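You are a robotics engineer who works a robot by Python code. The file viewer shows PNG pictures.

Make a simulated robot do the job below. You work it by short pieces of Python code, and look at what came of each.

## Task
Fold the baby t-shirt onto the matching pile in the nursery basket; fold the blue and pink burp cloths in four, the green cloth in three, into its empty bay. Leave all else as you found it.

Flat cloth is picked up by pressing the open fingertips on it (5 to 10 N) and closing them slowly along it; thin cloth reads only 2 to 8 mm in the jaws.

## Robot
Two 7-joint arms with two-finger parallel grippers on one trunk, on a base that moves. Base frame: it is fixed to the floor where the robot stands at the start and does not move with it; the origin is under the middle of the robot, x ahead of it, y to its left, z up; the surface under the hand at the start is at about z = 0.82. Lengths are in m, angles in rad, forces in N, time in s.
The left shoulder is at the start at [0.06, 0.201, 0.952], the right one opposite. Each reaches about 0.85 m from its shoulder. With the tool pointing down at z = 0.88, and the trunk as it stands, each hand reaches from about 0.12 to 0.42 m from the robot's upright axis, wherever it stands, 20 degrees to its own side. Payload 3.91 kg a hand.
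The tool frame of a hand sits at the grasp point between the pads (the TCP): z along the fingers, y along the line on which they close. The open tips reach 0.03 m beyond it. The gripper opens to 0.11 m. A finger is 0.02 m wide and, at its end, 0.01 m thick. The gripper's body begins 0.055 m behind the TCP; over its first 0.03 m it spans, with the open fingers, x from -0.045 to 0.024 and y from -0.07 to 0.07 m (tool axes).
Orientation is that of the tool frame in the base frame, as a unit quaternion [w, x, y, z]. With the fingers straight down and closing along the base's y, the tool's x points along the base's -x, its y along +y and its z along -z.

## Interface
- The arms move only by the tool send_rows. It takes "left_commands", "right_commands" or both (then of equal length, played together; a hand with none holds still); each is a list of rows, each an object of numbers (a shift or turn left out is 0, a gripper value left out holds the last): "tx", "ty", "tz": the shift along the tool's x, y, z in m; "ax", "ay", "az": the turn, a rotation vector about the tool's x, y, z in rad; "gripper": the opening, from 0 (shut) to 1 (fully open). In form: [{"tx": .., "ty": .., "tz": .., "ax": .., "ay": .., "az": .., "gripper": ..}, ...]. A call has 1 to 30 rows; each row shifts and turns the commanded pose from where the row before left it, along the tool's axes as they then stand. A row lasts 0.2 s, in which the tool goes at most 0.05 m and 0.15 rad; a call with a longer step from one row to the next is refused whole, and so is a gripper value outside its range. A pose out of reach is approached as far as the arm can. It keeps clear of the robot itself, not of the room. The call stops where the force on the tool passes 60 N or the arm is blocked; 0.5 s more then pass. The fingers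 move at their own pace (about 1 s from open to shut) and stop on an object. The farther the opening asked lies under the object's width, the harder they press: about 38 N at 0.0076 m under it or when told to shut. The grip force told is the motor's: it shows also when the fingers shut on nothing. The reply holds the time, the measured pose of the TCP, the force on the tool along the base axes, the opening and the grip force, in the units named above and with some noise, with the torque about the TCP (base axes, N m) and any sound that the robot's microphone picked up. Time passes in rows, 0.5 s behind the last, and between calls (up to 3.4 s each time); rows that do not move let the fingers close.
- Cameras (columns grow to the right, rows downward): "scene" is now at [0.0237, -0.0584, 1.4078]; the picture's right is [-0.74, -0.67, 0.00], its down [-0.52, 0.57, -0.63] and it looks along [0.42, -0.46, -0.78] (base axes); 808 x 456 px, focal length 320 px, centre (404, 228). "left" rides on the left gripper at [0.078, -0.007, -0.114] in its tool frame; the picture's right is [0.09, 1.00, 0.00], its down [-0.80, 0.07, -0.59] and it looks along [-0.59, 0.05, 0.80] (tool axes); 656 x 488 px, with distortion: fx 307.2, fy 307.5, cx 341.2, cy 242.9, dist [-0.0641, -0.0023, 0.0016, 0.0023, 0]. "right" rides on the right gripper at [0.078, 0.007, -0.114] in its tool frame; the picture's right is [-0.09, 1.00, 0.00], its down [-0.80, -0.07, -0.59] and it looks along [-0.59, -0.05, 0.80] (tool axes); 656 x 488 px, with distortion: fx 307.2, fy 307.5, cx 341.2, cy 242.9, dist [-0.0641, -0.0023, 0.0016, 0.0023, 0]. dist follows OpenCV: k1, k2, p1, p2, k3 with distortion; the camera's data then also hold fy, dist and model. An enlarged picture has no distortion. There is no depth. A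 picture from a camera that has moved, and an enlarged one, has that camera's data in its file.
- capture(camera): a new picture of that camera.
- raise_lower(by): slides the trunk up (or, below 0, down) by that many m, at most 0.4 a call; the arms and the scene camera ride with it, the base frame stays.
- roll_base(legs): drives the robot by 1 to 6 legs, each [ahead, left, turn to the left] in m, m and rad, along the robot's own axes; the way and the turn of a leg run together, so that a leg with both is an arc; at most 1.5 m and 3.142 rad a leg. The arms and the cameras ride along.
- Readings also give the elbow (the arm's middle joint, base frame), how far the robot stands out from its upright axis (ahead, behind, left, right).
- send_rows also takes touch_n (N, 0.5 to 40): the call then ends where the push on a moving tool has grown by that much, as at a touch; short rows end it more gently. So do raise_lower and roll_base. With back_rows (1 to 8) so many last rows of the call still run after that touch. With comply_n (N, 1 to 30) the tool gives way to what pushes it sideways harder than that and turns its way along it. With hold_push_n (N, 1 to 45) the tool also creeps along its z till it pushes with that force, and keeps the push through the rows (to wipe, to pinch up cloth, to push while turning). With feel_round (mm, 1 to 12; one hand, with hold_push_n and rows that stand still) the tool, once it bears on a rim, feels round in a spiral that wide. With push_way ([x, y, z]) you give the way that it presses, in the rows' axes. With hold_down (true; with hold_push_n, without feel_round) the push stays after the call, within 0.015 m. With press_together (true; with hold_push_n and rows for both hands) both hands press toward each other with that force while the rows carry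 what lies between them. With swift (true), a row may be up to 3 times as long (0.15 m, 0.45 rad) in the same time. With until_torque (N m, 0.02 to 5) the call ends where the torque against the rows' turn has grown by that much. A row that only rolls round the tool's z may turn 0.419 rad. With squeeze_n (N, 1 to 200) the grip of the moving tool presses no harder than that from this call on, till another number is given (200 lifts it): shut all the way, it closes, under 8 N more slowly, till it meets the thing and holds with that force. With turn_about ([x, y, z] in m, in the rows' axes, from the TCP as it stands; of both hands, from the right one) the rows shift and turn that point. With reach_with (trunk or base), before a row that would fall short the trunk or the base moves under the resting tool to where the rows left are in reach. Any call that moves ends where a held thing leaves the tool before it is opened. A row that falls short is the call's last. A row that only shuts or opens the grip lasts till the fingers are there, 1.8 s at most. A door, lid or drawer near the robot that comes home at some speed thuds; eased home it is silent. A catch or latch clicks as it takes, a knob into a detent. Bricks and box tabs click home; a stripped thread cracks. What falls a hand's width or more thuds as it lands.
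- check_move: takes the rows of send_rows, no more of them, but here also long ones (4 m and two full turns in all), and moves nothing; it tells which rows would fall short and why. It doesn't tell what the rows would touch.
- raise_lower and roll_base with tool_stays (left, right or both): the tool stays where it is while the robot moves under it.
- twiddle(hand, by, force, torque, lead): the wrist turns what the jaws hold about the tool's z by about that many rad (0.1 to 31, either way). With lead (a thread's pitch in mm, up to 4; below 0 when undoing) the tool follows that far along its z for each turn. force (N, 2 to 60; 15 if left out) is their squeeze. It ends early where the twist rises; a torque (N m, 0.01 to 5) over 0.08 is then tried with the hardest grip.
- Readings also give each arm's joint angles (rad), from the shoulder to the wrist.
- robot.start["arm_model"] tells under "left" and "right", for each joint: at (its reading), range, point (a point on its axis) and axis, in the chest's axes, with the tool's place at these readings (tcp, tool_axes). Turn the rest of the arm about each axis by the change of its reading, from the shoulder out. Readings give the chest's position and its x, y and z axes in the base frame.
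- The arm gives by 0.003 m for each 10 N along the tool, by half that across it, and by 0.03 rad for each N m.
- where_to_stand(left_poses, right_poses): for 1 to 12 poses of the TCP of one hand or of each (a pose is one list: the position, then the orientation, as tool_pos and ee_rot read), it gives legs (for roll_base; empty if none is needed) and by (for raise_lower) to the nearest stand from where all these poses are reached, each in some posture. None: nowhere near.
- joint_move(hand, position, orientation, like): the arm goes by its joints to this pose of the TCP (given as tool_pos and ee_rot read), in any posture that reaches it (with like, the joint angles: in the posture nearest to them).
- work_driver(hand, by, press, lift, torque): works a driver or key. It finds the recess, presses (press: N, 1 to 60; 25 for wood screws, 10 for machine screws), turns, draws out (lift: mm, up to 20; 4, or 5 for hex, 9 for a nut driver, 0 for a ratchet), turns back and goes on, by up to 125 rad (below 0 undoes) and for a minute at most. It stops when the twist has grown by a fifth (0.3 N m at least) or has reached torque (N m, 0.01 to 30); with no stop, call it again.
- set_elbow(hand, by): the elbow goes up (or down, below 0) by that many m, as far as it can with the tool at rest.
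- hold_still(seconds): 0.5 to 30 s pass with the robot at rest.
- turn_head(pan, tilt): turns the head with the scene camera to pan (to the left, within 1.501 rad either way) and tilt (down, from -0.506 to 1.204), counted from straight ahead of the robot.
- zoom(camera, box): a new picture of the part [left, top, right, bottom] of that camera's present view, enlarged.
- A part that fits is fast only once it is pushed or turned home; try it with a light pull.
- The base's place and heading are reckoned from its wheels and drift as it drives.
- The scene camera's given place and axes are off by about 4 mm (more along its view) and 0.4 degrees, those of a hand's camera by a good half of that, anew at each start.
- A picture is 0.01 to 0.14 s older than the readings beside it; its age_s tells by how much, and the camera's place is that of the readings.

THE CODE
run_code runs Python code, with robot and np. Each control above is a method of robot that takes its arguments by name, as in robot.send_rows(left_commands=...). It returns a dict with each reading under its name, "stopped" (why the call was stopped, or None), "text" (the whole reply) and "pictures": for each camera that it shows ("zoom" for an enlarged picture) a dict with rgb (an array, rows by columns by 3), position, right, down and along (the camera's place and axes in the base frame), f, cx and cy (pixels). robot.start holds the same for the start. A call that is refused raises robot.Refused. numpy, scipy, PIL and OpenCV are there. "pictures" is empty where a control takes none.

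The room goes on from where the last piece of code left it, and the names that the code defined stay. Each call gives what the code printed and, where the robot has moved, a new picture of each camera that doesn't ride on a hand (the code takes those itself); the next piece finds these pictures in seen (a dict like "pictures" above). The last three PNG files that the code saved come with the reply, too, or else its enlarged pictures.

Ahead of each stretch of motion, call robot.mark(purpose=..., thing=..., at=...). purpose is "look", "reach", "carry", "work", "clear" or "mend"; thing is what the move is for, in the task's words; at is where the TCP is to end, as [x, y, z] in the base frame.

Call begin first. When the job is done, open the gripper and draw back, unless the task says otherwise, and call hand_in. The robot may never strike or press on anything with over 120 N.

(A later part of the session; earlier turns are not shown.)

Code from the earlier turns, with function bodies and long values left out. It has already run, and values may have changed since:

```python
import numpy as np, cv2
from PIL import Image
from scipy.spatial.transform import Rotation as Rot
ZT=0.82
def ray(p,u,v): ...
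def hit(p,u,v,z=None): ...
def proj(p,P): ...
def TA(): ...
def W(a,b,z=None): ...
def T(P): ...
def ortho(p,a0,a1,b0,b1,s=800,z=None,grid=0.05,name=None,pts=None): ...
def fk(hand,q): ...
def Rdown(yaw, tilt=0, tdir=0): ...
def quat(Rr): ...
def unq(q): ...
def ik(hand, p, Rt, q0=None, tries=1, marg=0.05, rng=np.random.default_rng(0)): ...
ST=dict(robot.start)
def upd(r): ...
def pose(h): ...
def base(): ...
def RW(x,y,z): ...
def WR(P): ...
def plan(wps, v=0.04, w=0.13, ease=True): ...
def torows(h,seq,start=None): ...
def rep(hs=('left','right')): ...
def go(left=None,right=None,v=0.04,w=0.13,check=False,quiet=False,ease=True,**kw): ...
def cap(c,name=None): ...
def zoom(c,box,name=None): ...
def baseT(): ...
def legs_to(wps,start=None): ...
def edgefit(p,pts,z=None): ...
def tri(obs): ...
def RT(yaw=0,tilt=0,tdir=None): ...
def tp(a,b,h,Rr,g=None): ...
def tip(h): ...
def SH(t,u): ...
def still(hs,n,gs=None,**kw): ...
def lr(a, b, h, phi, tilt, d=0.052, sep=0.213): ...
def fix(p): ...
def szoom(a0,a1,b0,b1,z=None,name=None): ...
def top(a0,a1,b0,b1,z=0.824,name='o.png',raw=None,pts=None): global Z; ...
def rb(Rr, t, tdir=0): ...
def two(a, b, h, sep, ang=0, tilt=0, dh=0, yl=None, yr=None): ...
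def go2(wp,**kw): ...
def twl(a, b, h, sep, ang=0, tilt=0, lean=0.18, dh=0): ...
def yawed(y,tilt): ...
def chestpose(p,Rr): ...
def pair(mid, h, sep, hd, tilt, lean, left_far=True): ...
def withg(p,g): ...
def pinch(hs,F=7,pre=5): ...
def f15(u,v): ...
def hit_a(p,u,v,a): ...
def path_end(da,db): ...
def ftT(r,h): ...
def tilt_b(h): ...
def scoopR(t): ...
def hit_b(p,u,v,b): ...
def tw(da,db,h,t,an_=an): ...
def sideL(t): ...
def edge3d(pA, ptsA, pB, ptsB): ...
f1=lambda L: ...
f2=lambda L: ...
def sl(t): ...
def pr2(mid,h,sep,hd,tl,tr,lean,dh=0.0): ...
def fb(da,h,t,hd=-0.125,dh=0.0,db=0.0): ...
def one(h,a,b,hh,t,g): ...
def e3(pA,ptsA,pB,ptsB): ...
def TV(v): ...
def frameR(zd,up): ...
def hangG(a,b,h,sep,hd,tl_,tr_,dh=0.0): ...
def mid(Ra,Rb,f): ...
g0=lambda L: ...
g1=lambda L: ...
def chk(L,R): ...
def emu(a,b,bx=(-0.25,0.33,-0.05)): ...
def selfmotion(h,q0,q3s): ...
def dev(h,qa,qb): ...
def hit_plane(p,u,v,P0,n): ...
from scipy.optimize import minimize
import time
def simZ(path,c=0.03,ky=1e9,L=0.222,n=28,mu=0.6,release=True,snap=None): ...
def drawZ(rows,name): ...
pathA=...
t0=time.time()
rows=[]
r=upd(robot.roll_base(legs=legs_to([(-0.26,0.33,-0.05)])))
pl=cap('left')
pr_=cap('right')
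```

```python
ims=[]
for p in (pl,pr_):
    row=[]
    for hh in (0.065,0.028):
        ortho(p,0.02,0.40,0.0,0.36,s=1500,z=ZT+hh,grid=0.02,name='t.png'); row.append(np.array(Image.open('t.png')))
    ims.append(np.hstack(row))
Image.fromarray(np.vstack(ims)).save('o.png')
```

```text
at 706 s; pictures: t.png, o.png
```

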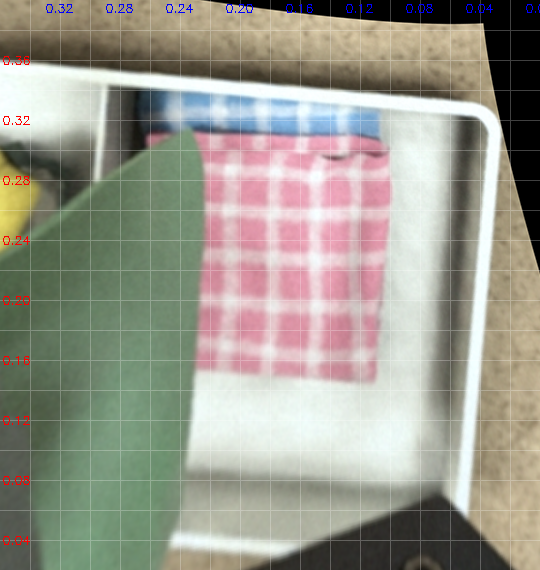

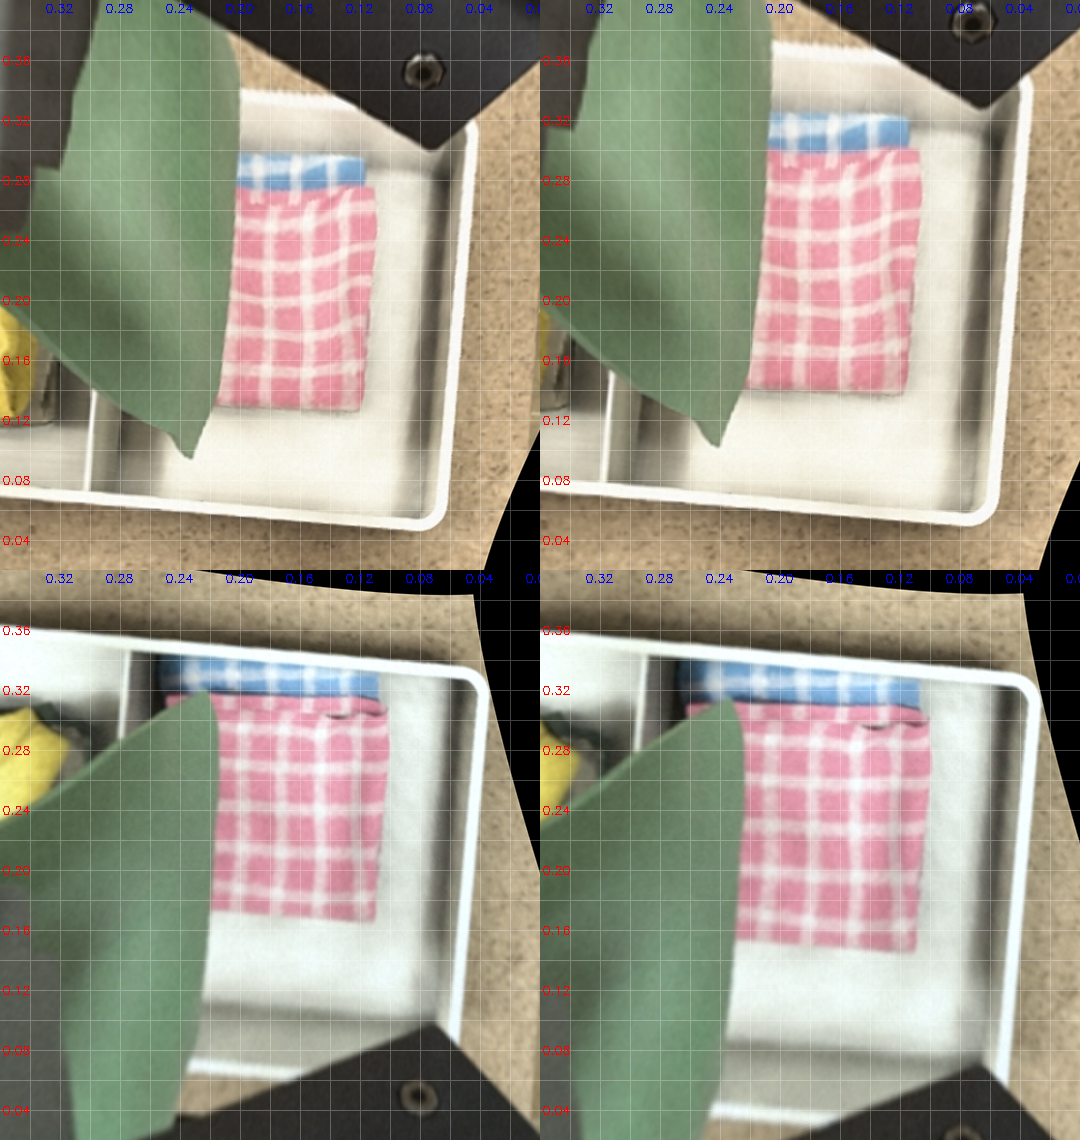

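```python
for h in ('left','right'):
    print(h,pose(h))
```

```text
left (array([ 1.4359, -0.3067,  1.1755]), Rotation.from_matrix(array([[ 0.52665116, -0.72401599, -0.44546539],
                            [-0.85007944, -0.4497037 , -0.27410132],
                            [-0.00187369,  0.52303675, -0.85230807]])))
right (array([ 1.3258, -0.1282,  1.1754]), Rotation.from_matrix(array([[-5.24649613e-01,  7.24688817e-01, -4.46731354e-01],
                            [ 8.51318240e-01,  4.46731354e-01, -2.75115162e-01],
                            [ 1.96020778e-04, -5.24649613e-01, -8.51318240e-01]])))
at 706 s; pictures: none, as the robot has not moved
```

```python
import importlib, shutil, os
for m in ('numba','mujoco','jax','torch'):
    print(m, importlib.util.find_spec(m) is not None)
print(shutil.which('gcc'), os.cpu_count())
```

```text
numba False
mujoco True
jax False
torch False
None 2
at 706 s; pictures: none, as the robot has not moved
```

```python
def simZ(path,c=0.03,ky=1e9,L=0.222,n=28,mu=0.8,bite=0.03,rel=True,step=0.002):
    l=L/n; nb=int(round(bite/l)); B=c**3; r=0.0022; kc=100.0
    P=np.array(path,float); seg=np.r_[0,np.cumsum(np.linalg.norm(np.diff(P[:,:2],axis=0),axis=1)+0.02*np.abs(np.diff(P[:,2])))]
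    ss=np.linspace(0,seg[-1],int(seg[-1]/step)+2); Q=np.c_[[np.interp(ss,seg,P[:,k]) for k in range(3)]].T
    N=n+nb; I,J=np.triu_indices(N,3); low=np.tril(np.ones((N+1,N)),-1)
    def nodes(z):
        d=np.c_[np.sin(z[2:]),-np.cos(z[2:])]*l; return np.vstack([z[:2],z[:2]+np.cumsum(d,0)])
    def jac(z):
        Jx=np.zeros((N+1,2,N+2)); Jx[:,0,0]=1; Jx[:,1,1]=1; Jx[:,0,2:]=low*np.cos(z[2:])*l; Jx[:,1,2:]=low*np.sin(z[2:])*l; return Jx
    def contacts(X):
        A=X[1:][J]; a=X[:-1][I]; ab=X[1:][I]-a; t=np.clip(((A-a)*ab).sum(1)/(l*l),0,1); v=A-a-t[:,None]*ab; d=np.linalg.norm(v,axis=1)+1e-12
        m=d<2*r; return J[m]+1,I[m],t[m],v[m]/d[m,None],2*r-d[m]
    D1=np.zeros((N-1,N+2)); D1[np.arange(N-1),np.arange(N-1)+3]=1; D1[np.arange(N-1),np.arange(N-1)+2]=-1; HB=B/l*D1.T@D1
    st=dict(z=None,pl=np.zeros(N-1))
    def solve(fixed,its=25):
        z=st['z']; Xp=st['X']; free=np.arange(fixed,N+2); Np=st['N']; Sp=st['S']
        for it in range(its):
            X=nodes(z); Jx=jac(z); G=np.zeros_like(X); G[:,1]+=l; H=HB.copy(); g=B/l*D1.T@(D1@z-st['pl'])
            pen=np.maximum(0,r-X[:,1]); G[:,1]-=kc*pen; m=pen>0; H+=kc*Jx[m,1].T@Jx[m,1]
            dx=X[:,0]-Xp[:,0]; w=mu*Np/np.sqrt(dx**2+5e-5**2); G[:,0]+=w*dx; H+=(Jx[:,0].T*w)@Jx[:,0]
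            j,i,t,nv,pe=contacts(X)
            if len(j):
                Jr=Jx[j]-Jx[i]*(1-t)[:,None,None]-Jx[i+1]*t[:,None,None]; Jn=np.einsum('kd,kdn->kn',nv,Jr); g-=Jn.T@(kc*pe); H+=kc*Jn.T@Jn
            if Sp is not None:
                j,i,t,nv,pe=Sp; tv=np.c_[-nv[:,1],nv[:,0]]; D=X-Xp; u=((D[j]-D[i]*(1-t)[:,None]-D[i+1]*t[:,None])*tv).sum(1); w=mu*np.minimum(kc*pe,0.5)/np.sqrt(u**2+5e-5**2)
                Jr=Jx[j]-Jx[i]*(1-t)[:,None,None]-Jx[i+1]*t[:,None,None]; Jt=np.einsum('kd,kdn->kn',tv,Jr); g+=Jt.T@(w*u); H+=(Jt.T*w)@Jt
            Jf=Jx.reshape(-1,N+2); g+=Jf.T@G.ravel(); H+=0.03*Jf.T@Jf
            Gc=np.cumsum(G[:0:-1],0)[::-1]; k=np.arange(2,N+2); H[k,k]+=np.abs(l*(-Gc[:,0]*np.sin(z[2:])+Gc[:,1]*np.cos(z[2:])))
            dz=np.zeros(N+2); dz[free]=-np.linalg.solve(H[np.ix_(free,free)],g[free]); mx=np.abs(Jf@dz).max()
            z=z+dz*min(1,0.0012/(mx+1e-12))
            if mx<2e-5: break
        X=nodes(z); st['z']=z; st['X']=X; st['N']=0.5*Np+0.5*kc*np.maximum(0,r-X[:,1]); cc=contacts(X); st['S']=cc if len(cc[0]) else None
        e=D1@z-st['pl']; st['pl']+=e-np.clip(e,-ky*l,ky*l)
    def setq(z,q):
        z[2:2+nb]=q[2]; z[:2]=q[:2]-nb*l*np.array([np.sin(q[2]),-np.cos(q[2])])
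    z=np.zeros(N+2); setq(z,Q[0]); st.update(z=z,X=nodes(z),N=np.zeros(N+1),S=None); out=[]
    for k,q in enumerate(Q):
        z0=st['z'].copy(); z=z0.copy(); setq(z,q)
        # keep the free nodes where they were as a first guess
        Jf=jac(z0).reshape(-1,N+2); wv=np.repeat(np.where(st['X'][:,1]<0.015,1.0,0.1),2); fr=np.arange(2+nb,N+2)
        A_=Jf[:,fr]*wv[:,None]; b_=-(Jf@(z-z0))*wv; z[fr]+=np.linalg.solve(A_.T@A_+2e-7*np.eye(len(fr)),A_.T@b_)
        st['z']=z; solve(2+nb); out.append((ss[k],st['X'][nb:].copy(),q.copy()))
    res=[out[np.argmin([abs(o[0]-s_) for o in out])] for s_ in seg]
    if rel:
        for k in range(25): solve(0)
        res.append((0,st['X'].copy(),None))
    return res
def drawZ(rows,name):
    ims=[]
    for lab,res in rows:
        row=[]
        for s_,X,q in res:
            im=np.full((170,170,3),255,np.uint8); f=lambda p:(int(85+p[0]*750),int(160-p[1]*750))
            cv2.line(im,(0,160),(170,160),(150,150,150),1)
            for x in (-0.043,0.043): cv2.line(im,f((x,0)),f((x,0.06)),(200,200,255),1)
            cv2.polylines(im,[np.array([f(p) for p in X])],False,(0,130,0),2)
            if q is not None: cv2.line(im,f(X[0]),f(X[0]-0.03*np.array([np.sin(q[2]),-np.cos(q[2])])),(200,0,0),2)
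            cv2.putText(im,lab,(2,12),0,0.4,(0,0,0),1); row.append(im)
        ims.append(np.hstack(row))
    Image.fromarray(np.vstack(ims)).save(name)
import time
path=[(0.045,.23,.3),(0.025,.215,.2),(-0.03,.175,.1),(-0.065,.125,.1),(-0.01,.105,.1),(0.045,.075,.3),(0.04,.055,.5),(0.015,.04,.7),(-0.01,.025,.7)]
t0=time.time()
rows=[('c=%.3f'%c,simZ(path,c)) for c in (0.012,0.018,0.025,0.035)]
print(time.time()-t0); drawZ(rows,'z.png')
```

```text
1.6310615539550781
at 706 s; pictures: z.png
```

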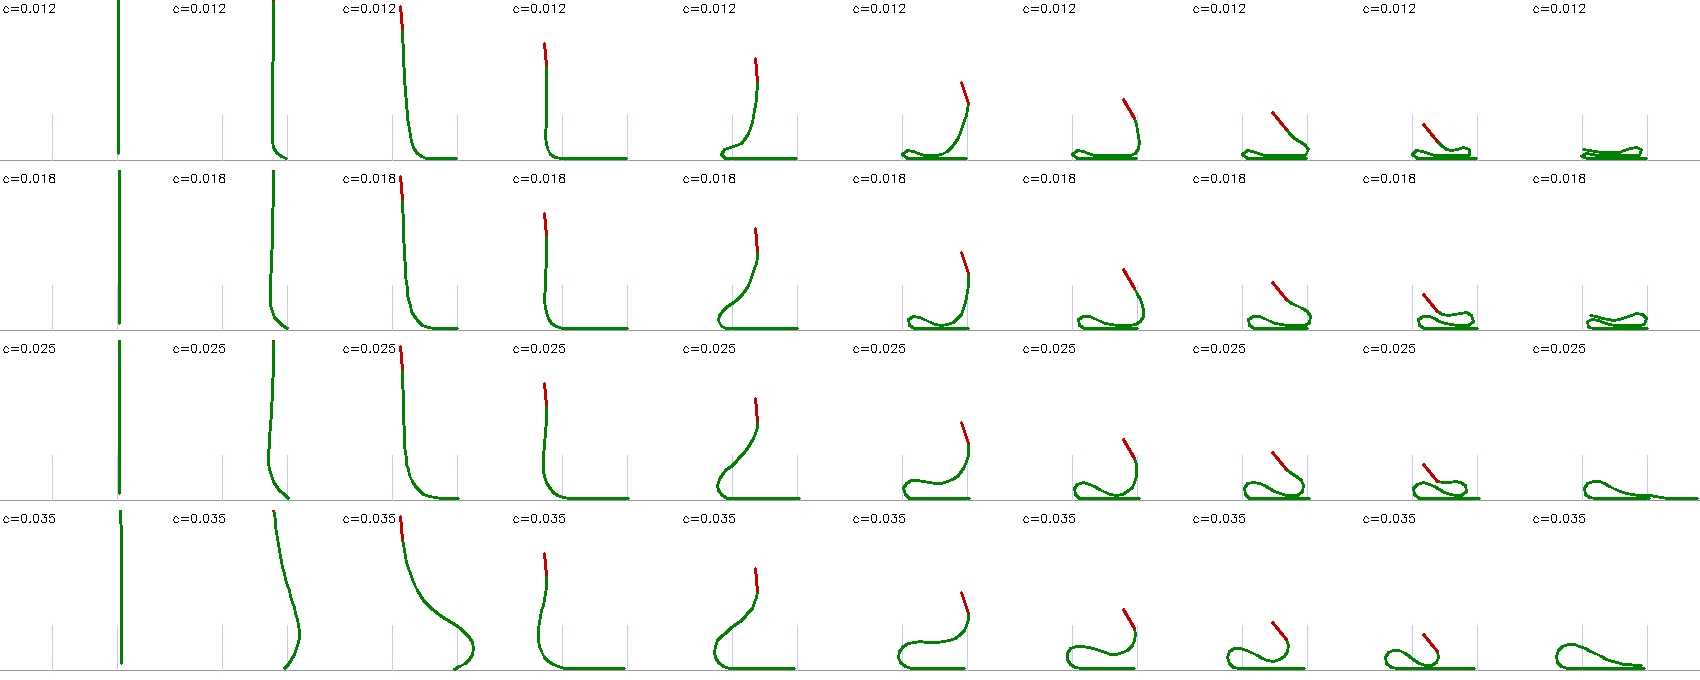

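```python
path=[(0.055,.235,.55),(0.025,.217,.5),(-0.03,.175,.4),(-0.068,.125,.3),(-0.012,.108,.3),(0.047,.075,.35),(0.04,.055,.5),(0.015,.04,.6),(-0.01,.025,.6)]
rows=[('c=%.3f'%c,simZ(path,c)) for c in (0.012,0.018,0.022,0.03)]
drawZ(rows,'z.png')
HD=np.pi/2-0.08; C0=np.array([0.2005,0.170]); HS=0.028
def Zp(y,h,t,sep=0.209,dh=0): return pr2(C0+y*np.array([np.cos(HD),np.sin(HD)]),HS+h,sep,HD,t,t,0,dh)
wp=[Zp(*q) for q in path]
print(chk([w[0] for w in wp],[w[1] for w in wp]))
```

```text
left hand would fall short: row 5 (row 5: the arm would meet the other arm; short by 0.011 m and 0.017 rad; another posture of the arm reaches the last pose; with reach_with the robot looks for a place from which the rows are in reach)
at 708 s; pictures: scene, z.png
```

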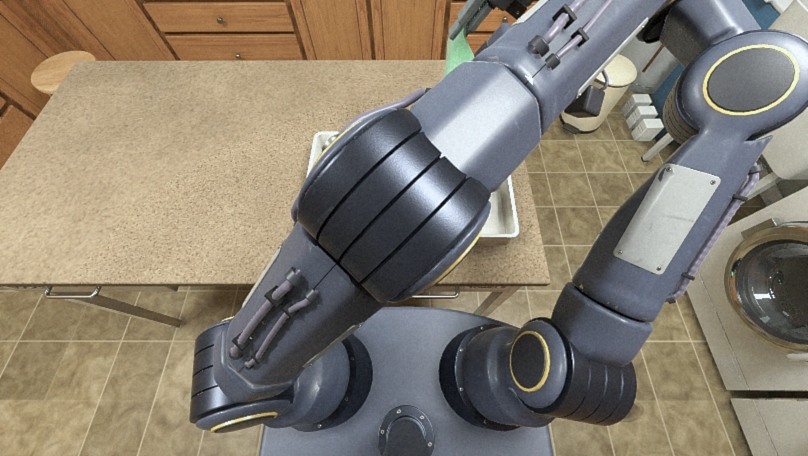

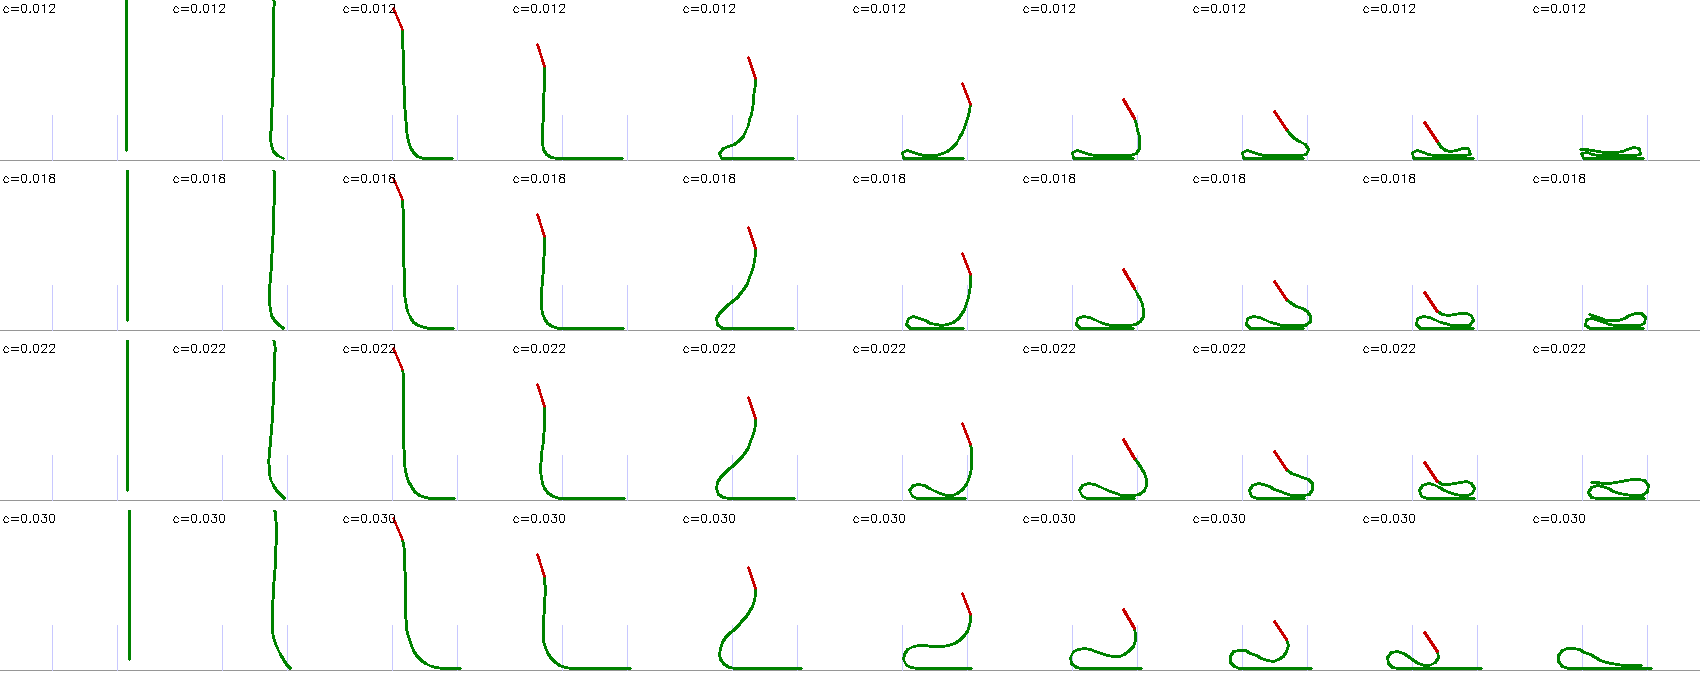

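```python
print(ST['chest position'],ST['chest axes'])
cp=np.array(ST['chest position'],float); ca=np.array(ST['chest axes'],float).reshape(3,3)
ql=np.array(ST['left_joint angles'],float); qr=np.array(ST['right_joint angles'],float)
p0,R0_,_,_=fk('left',ql); print(cp+p0@ca, pose('left')[0])
def ik3(h,P,Rr,q0,q3):
    pt=ca@(P-cp); Rt=ca@Rr.as_matrix(); q=np.array(q0,float)
    for k in np.linspace(q[2],q3,10):
        q[2]=k
        for it in range(30):
            pp,Rm,Pp,A=fk(h,q); e=np.r_[pt-pp,0.3*Rot.from_matrix(Rt@Rm.T).as_rotvec()]
            if np.linalg.norm(e)<1e-5: break
            J=np.vstack([np.cross(A,pp-Pp).T,0.3*A.T]); idx=[0,1,3,4,5,6]
            d=np.linalg.lstsq(J[:,idx],e,rcond=None)[0]; q[idx]+=d*min(1,0.2/np.abs(d).max())
    return q,T(cp+fk(h,q)[2][3]@ca)
for y,h,t in [(0.044,0.30,0.55),(0.055,0.235,0.1),(0.055,0.235,0.3),(-0.068,0.125,0.1),(-0.068,0.125,0.3),(0.047,0.075,0.35),(-0.01,0.025,0.6)]:
    l,_=Zp(y,h,t); print(y,h,t)
    for q3 in (-0.7,-0.35,0,0.35):
        q,e=ik3('left',l[0],l[1],ql,q3); print('   ',q.round(2),e.round(2))
```

```text
[1.5494, -0.67, 1.0597] [[-0.5362, 0.8441, -0.0021], [-0.8441, -0.5362, 0.0014], [0.0, 0.0025, 1.0]]
[ 1.4356529  -0.30878936  1.17602863] [ 1.4359 -0.3067  1.1755]
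0.044 0.3 0.55
    [-1.27  0.99 -0.7   0.9  -0.12  1.99  0.62] [-0.12  0.33  1.33]
    [-1.14  0.93 -0.35  0.9  -0.32  2.02  0.77] [-0.09  0.35  1.33]
    [-0.99  0.91  0.    0.9  -0.52  2.08  0.9 ] [-0.06  0.37  1.33]
    [-0.85  0.93  0.35  0.9  -0.71  2.15  1.03] [-0.02  0.39  1.32]
0.055 0.235 0.1
    [-1.29  0.72 -0.7   1.39  0.09  1.45  0.62] [-0.14  0.4   1.37]
    [-1.08  0.65 -0.35  1.39 -0.11  1.45  0.78] [-0.1   0.44  1.38]
    [-0.86  0.62  0.    1.39 -0.29  1.48  0.93] [-0.07  0.47  1.37]
    [-0.64  0.65  0.35  1.39 -0.46  1.54  1.06] [-0.03  0.49  1.36]
0.055 0.235 0.3
    [-1.3   0.84 -0.7   1.27  0.    1.6   0.66] [-0.14  0.37  1.35]
    [-1.12  0.76 -0.35  1.27 -0.2   1.62  0.82] [-0.1   0.4   1.36]
    [-0.91  0.74  0.    1.27 -0.38  1.66  0.97] [-0.06  0.43  1.36]
    [-0.71  0.76  0.35  1.27 -0.56  1.73  1.11] [-0.02  0.45  1.34]
-0.068 0.125 0.1
    [-1.31  1.13 -0.7   1.18  0.34  1.34  0.69] [-0.13  0.29  1.3 ]
    [-1.14  1.04 -0.35  1.18  0.03  1.31  0.88] [-0.08  0.32  1.31]
    [-0.96  1.01  0.    1.18 -0.26  1.33  1.06] [-0.04  0.35  1.31]
    [-0.77  1.04  0.35  1.18 -0.54  1.4   1.22] [0.01 0.38 1.29]
-0.068 0.125 0.3
    [-1.3   1.25 -0.7   0.98  0.24  1.56  0.76] [-0.12  0.26  1.27]
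    [-1.15  1.18 -0.35  0.98 -0.05  1.54  0.93] [-0.08  0.29  1.28]
    [-1.    1.15  0.    0.98 -0.34  1.57  1.08] [-0.04  0.32  1.28]
    [-0.84  1.18  0.35  0.98 -0.61  1.65  1.22] [0.   0.34 1.26]
0.047 0.075 0.35
    [-1.29  1.1  -0.7   1.47  0.13  1.23  0.67] [-0.13  0.3   1.3 ]
    [-1.09  0.99 -0.35  1.47 -0.18  1.24  0.9 ] [-0.07  0.34  1.32]
    [-0.86  0.96  0.    1.47 -0.45  1.3   1.11] [-0.02  0.38  1.31]
    [-0.64  0.99  0.35  1.47 -0.7   1.41  1.28] [0.03 0.41 1.29]
-0.01 0.025 0.6
    [-1.29  1.46 -0.7   1.06  0.14  1.52  0.79] [-0.12  0.23  1.21]
    [-1.13  1.37 -0.35  1.06 -0.19  1.52  0.99] [-0.07  0.26  1.23]
    [-0.96  1.34  0.    1.06 -0.49  1.59  1.16] [-0.02  0.28  1.22]
    [-0.78  1.37  0.35  1.06 -0.79  1.7   1.31] [0.03 0.31 1.2 ]
at 708 s; pictures: none, as the robot has not moved
```

```python
def Zp(y,h,t,tr=None,sep=0.209,dh=0): return pr2(C0+y*np.array([np.cos(HD),np.sin(HD)]),HS+h,sep,HD,t,t if tr is None else tr,0,dh)
base=[(0.055,.235),(0.025,.217),(-0.03,.175),(-0.068,.125),(-0.012,.108),(0.047,.075),(0.04,.055),(0.015,.04),(-0.01,.025)]
for tl,tr in [([.2,.1,0,0,.1,.3,.45,.6,.6],[.3,.2,.2,.2,.2,.3,.45,.6,.6]),([.2,.1,0,0,.1,.3,.45,.6,.6],[.55]*7+[.6,.6]),([.3,.25,.2,.2,.2,.3,.45,.6,.6],[.55]*7+[.6,.6])]:
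    wp=[Zp(y,h,a_,b_) for (y,h),a_,b_ in zip(base,tl,tr)]
    print(chk([w[0] for w in wp],[w[1] for w in wp]))
```

```text
every row is in reach
every row is in reach
every row is in reach
at 708 s; pictures: scene
```

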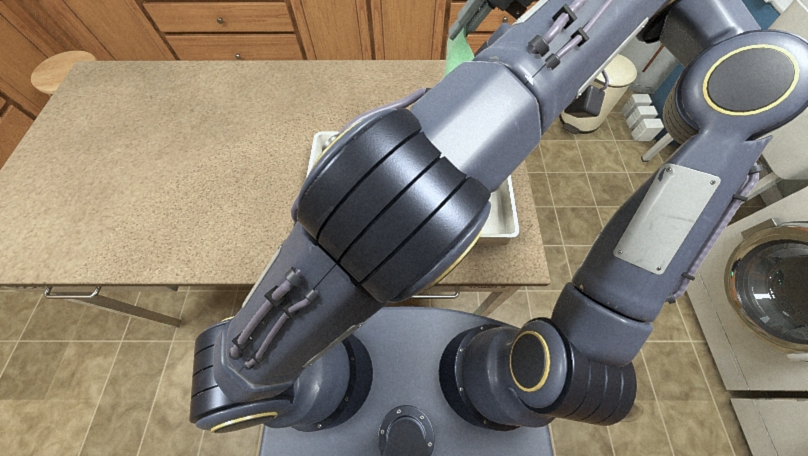

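```python
robot.mark(purpose="work",thing="green cloth",at=[float(x) for x in W(0.205,0.228,ZT+0.30)])
go2([Zp(0.058,0.24,0.2)],v=0.025,w=0.08)
def hands(name='h.png'):
    global pl,pr_
    pl=cap('left'); pr_=cap('right')
    Image.fromarray(np.hstack([pl['rgb'][::-1,::-1],pr_['rgb'][::-1,::-1]])).resize((1836,683),Image.BICUBIC).save(name)
hands()
```

```text
check 6 every row is in reach
Traceback (most recent call last):
  File "code57", line 11, in go2
    if 'every row is in reach' in r['text']: return go(Lw,Rw,**kw)
                                                    ~~^^^^^^^^^^^^
  File "code6", line 64, in go
    rep(list(rows))
    ~~~^^^^^^^^^^^^
  File "code6", line 50, in rep
    p,Rr=pose(h); print(h,'T',T(p).round(4),'F',np.round(ST[h+'_ft_force'],1),'w',ST[h+'_grip_width'],'gf',ST[h+'_grasp_force'],'elb',np.round(WR(ST[h+'_elbow']),2),'q',np.round(ST[h+'_joint angles'],2))
                                                                                                                                               ~~^^^^^^^^^^^^^^^^
  File "code6", line 14, in WR
    bx,by,h=base(); d=np.array(P[:2])-[bx,by]; return np.array([d[0]*np.cos(h)+d[1]*np.sin(h),-d[0]*np.sin(h)+d[1]*np.cos(h),P[2]])
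            ~~~~^^
TypeError: 'list' object is not callable
at 710 s; pictures: scene
```

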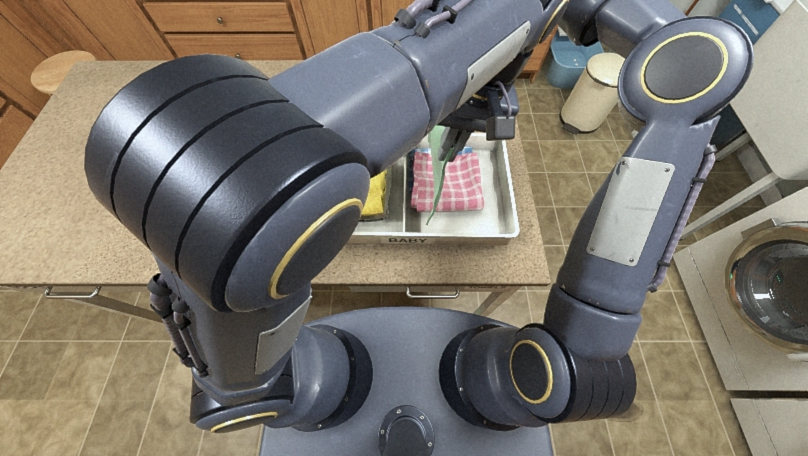

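```python
ZB=base
def base(): return np.array(ST['robot x, y, heading'],float)
print(baseT()); rep()
def hands(name='h.png'):
    global pl,pr_
    pl=cap('left'); pr_=cap('right')
    Image.fromarray(np.hstack([pl['rgb'][::-1,::-1],pr_['rgb'][::-1,::-1]])).resize((1836,683),Image.BICUBIC).save(name)
hands()
Z=szoom(0.03,0.38,0.03,0.33,ZT+0.04,'s.png')
```

```text
[-0.2672196   0.32860783 -0.06417298]
left T [0.1003 0.2308 1.1169] F [-0.1  0.8  0.5] w 0.0042 gf 5.2 elb [0.13 0.07 1.37] q [-1.29  0.76 -0.68  1.33  0.02  1.54  0.65]
right T [0.3085 0.2142 1.1173] F [ 0.1 -0.6  0. ] w 0.0034 gf 13.1 elb [ 0.31 -0.27  1.27] q [-0.04  0.84  0.67  0.9  -0.61  1.6  -2.58]
at 712 s; pictures: h.png, s.png
```

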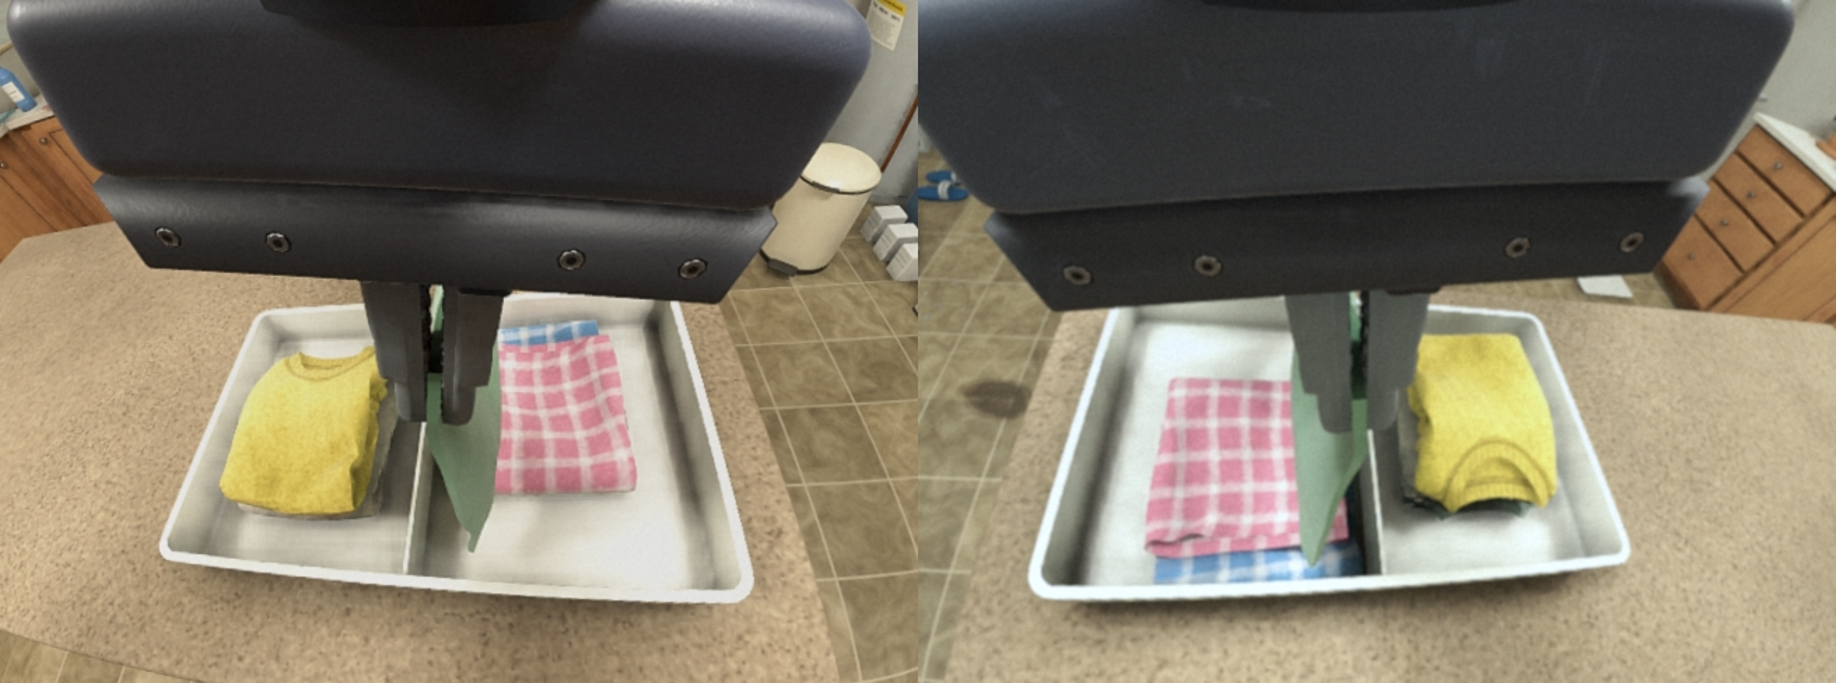

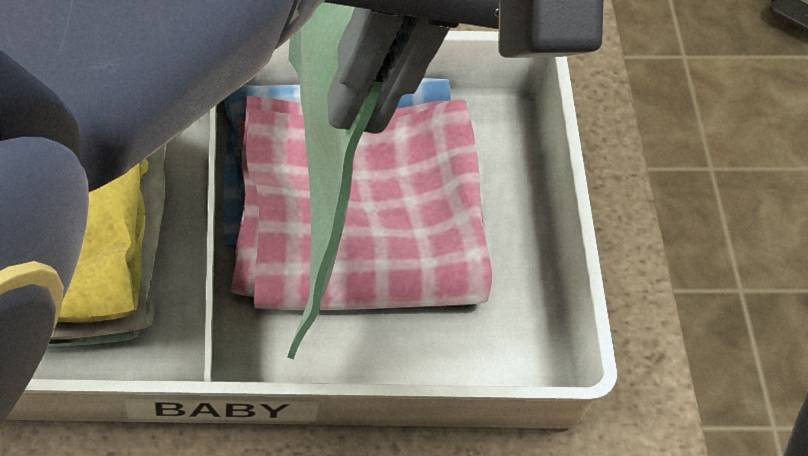

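```python
def hp(u,v,k=1836/1312):
    u=u/k; v=v/k
    return (pl,655-u,487-v) if u<656 else (pr_,655-(u-656),487-v)
print(tri([(Z,290,357),hp(473,551)]))
for a in (0.078,0.083,0.088): print(a,hit_a(Z,290,357,a),hit_a(*hp(473,551),a))
for a in (0.318,0.323,0.328): print(a,hit_a(*hp(1312,566),a))
print('rim',T(hit(Z,300,385,ZT+0.065)),T(hit(Z,560,395,ZT+0.065)),T(hit(Z,470,35,ZT+0.065)))
```

```text
(array([ 1.39675743, -0.34128592,  0.86618223]), array([0.0011, 0.0011]))
0.078 [0.078      0.25529344 0.06884104] [0.078      0.24592731 0.11313381]
0.083 [0.083      0.25419708 0.05891704] [0.083      0.24925033 0.08710157]
0.088 [0.088      0.25310073 0.04899303] [0.088      0.25257336 0.06106932]
0.318 [ 0.318       0.23922353 -0.04739995]
0.323 [ 0.323       0.23455864 -0.01240835]
0.328 [0.328      0.22989375 0.02258325]
rim [0.06068483 0.25070206 0.885     ] [0.04368979 0.09599863 0.885     ] [0.32712779 0.10232458 0.885     ]
at 712 s; pictures: none, as the robot has not moved
```

```python
robot.mark(purpose="work",thing="green cloth",at=[float(x) for x in W(0.195,0.102,ZT+0.183)])
go2([Zp(0.035,0.228,0.17),Zp(0.012,0.214,0.15),Zp(-0.035,0.175,0.12),Zp(-0.066,0.128,0.1)],v=0.015,w=0.08)
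hands()
Z=szoom(0.03,0.38,0.03,0.33,ZT+0.04,'s.png')
```

```text
check 13 every row is in reach
left T [0.0911 0.1086 1.0068] F [-0.4  0.9  0.6] w 0.0042 gf 5.2 elb [ 0.15 -0.01  1.31] q [-1.25  1.07 -0.56  1.2   0.21  1.32  0.76]
right T [0.2991 0.0924 1.0063] F [ 0.1 -0.3  0. ] w 0.0034 gf 13.0 elb [ 0.29 -0.34  1.26] q [ 0.24  0.8   0.6   1.18 -0.68  1.37 -2.74]
 err left [0.6 0.8 0.9] 0.01 rows 13
 err right [0.4 0.2 0.4] 0.003 rows 13
["left joints allow a turn about the tool's z of: [4.363, -2.618]", "right joints allow a turn about the tool's z of: [1.745, -0.349]"]
at 715 s; pictures: scene, h.png, s.png
```

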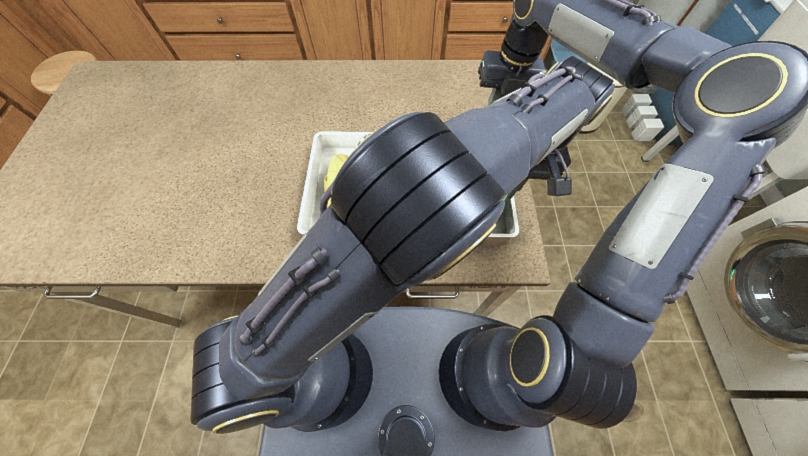

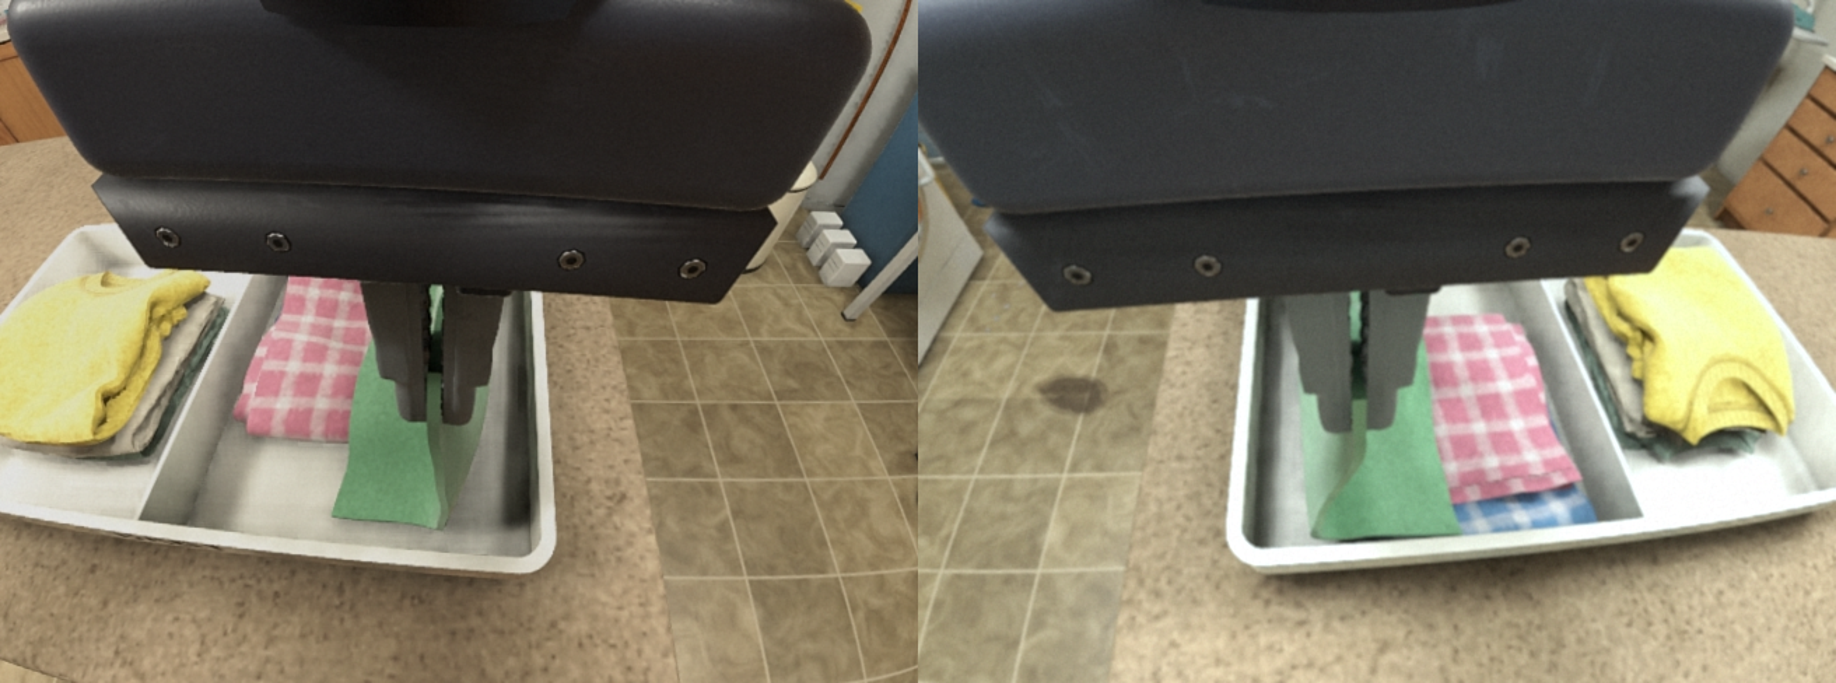

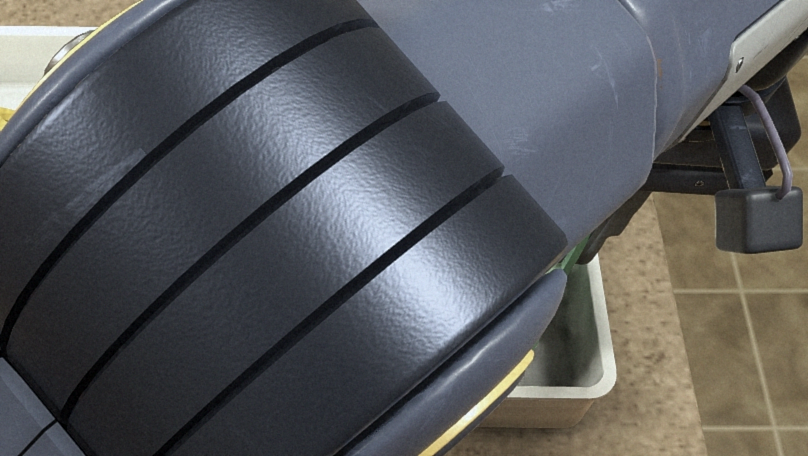

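```python
EY=np.array([np.cos(HD),np.sin(HD)]); EX=np.array([np.sin(HD),-np.cos(HD)])
def XY(x,y,h): 
    q=C0+x*EX+y*EY; return W(q[0],q[1],ZT+h)
def toXY(P):
    t=T(P); d=t[:2]-C0; return np.array([d@EX,d@EY,t[2]-ZT]).round(4)
def side(p,x,y0=-0.13,y1=0.12,h0=-0.01,h1=0.16,s=3200):
    hh=h1-(np.arange(int((h1-h0)*s))+.5)/s; yy=y1-(np.arange(int((y1-y0)*s))+.5)/s
    O=XY(x,0,0); P=O+yy[None,:,None]*(XY(x,1,0)-O)+hh[:,None,None]*np.array([0,0,1.])
    uv=proj(p,P).astype(np.float32); im=cv2.remap(np.ascontiguousarray(p['rgb']),uv[...,0],uv[...,1],cv2.INTER_CUBIC); ov=im.copy()
    for y in np.arange(np.ceil(y0/0.02)*0.02,y1,0.02):
        u=int((y1-y)*s); cv2.line(ov,(u,0),(u,im.shape[0]),(255,255,255),1); cv2.putText(im,'%.2f'%y,(u-15,12),0,0.4,(0,0,255),1); cv2.putText(ov,'%.2f'%y,(u-15,12),0,0.4,(0,0,255),1)
    for h in np.arange(0,h1,0.02):
        v=int((h1-h)*s); cv2.line(ov,(0,v),(im.shape[1],v),(255,255,255),1); cv2.putText(im,'%.2f'%h,(2,v+4),0,0.4,(255,0,0),1); cv2.putText(ov,'%.2f'%h,(2,v+4),0,0.4,(255,0,0),1)
    return cv2.addWeighted(ov,0.25,im,0.75,0)
def topv(p,h,x0=-0.15,x1=0.15,y0=-0.13,y1=0.12,s=2400):
    xx=x1-(np.arange(int((x1-x0)*s))+.5)/s; yy=y1-(np.arange(int((y1-y0)*s))+.5)/s
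    O=XY(0,0,h); P=O+yy[None,:,None]*(XY(0,1,h)-O)+xx[:,None,None]*(XY(1,0,h)-O)
    uv=proj(p,P).astype(np.float32); im=cv2.remap(np.ascontiguousarray(p['rgb']),uv[...,0],uv[...,1],cv2.INTER_CUBIC); ov=im.copy()
    for y in np.arange(np.ceil(y0/0.02)*0.02,y1,0.02):
        u=int((y1-y)*s); cv2.line(ov,(u,0),(u,im.shape[0]),(255,255,255),1); [cv2.putText(k,'%.2f'%y,(u-15,12),0,0.4,(0,0,255),1) for k in (im,ov)]
    for x in np.arange(np.ceil(x0/0.02)*0.02,x1,0.02):
        v=int((x1-x)*s); cv2.line(ov,(0,v),(im.shape[1],v),(255,255,255),1); [cv2.putText(k,'%.2f'%x,(2,v+4),0,0.4,(255,0,0),1) for k in (im,ov)]
    return cv2.addWeighted(ov,0.25,im,0.75,0)
Image.fromarray(np.hstack([topv(pl,0.025),topv(pr_,0.025)])).save('o.png')
zl=zoom('left',[250,80,430,215]); zr=zoom('right',[280,80,460,215])
Image.fromarray(np.hstack([zl['rgb'][::-1,::-1],zr['rgb'][::-1,::-1]])).save('z.png')
```

```text
at 715 s; pictures: o.png, z.png
```

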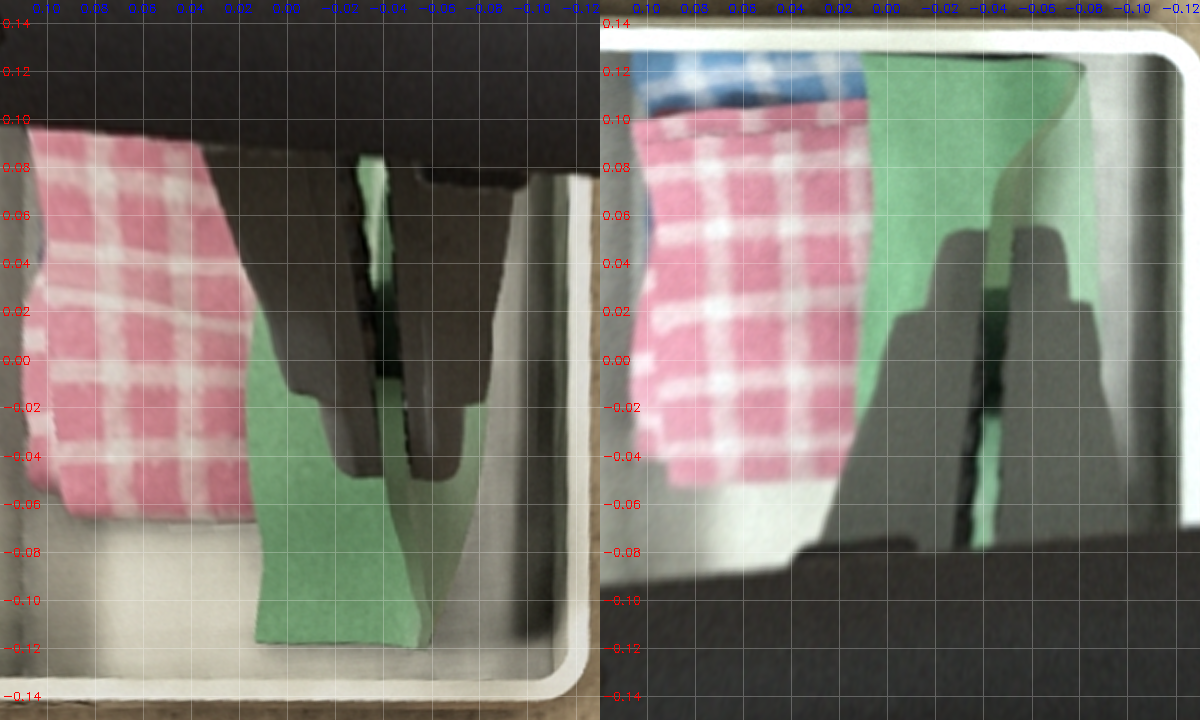

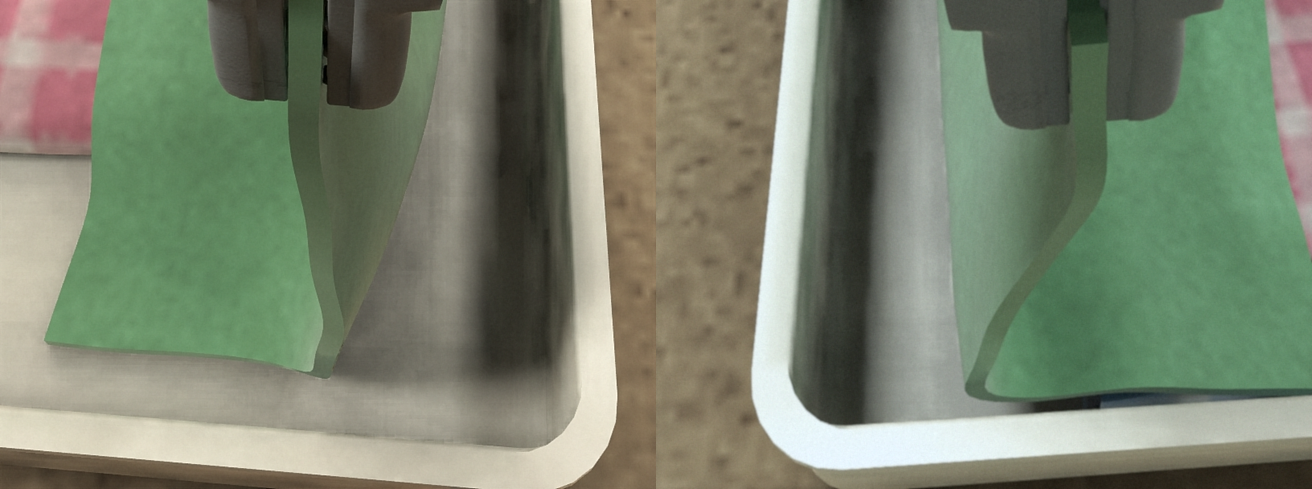

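```python
pre=[(0.055,.235,.2),(0.025,.217,.2),(-0.02,.178,.1),(-0.036,.128,.1)]
rest=[(0.0,.112,.15),(0.03,.095,.25),(0.05,.073,.35),(0.042,.055,.5),(0.017,.042,.6),(-0.008,.028,.6)]
rows=[('c=%.3f'%c,simZ(pre+rest,c)[2:]) for c in (0.010,0.014,0.018,0.022)]
drawZ(rows,'z.png')
wp=[Zp(y-0.03,h,t,dh=-0.012) for y,h,t in rest]
print(chk([w[0] for w in wp],[w[1] for w in wp]))
```

```text
every row is in reach
at 715 s; pictures: scene, z.png
```

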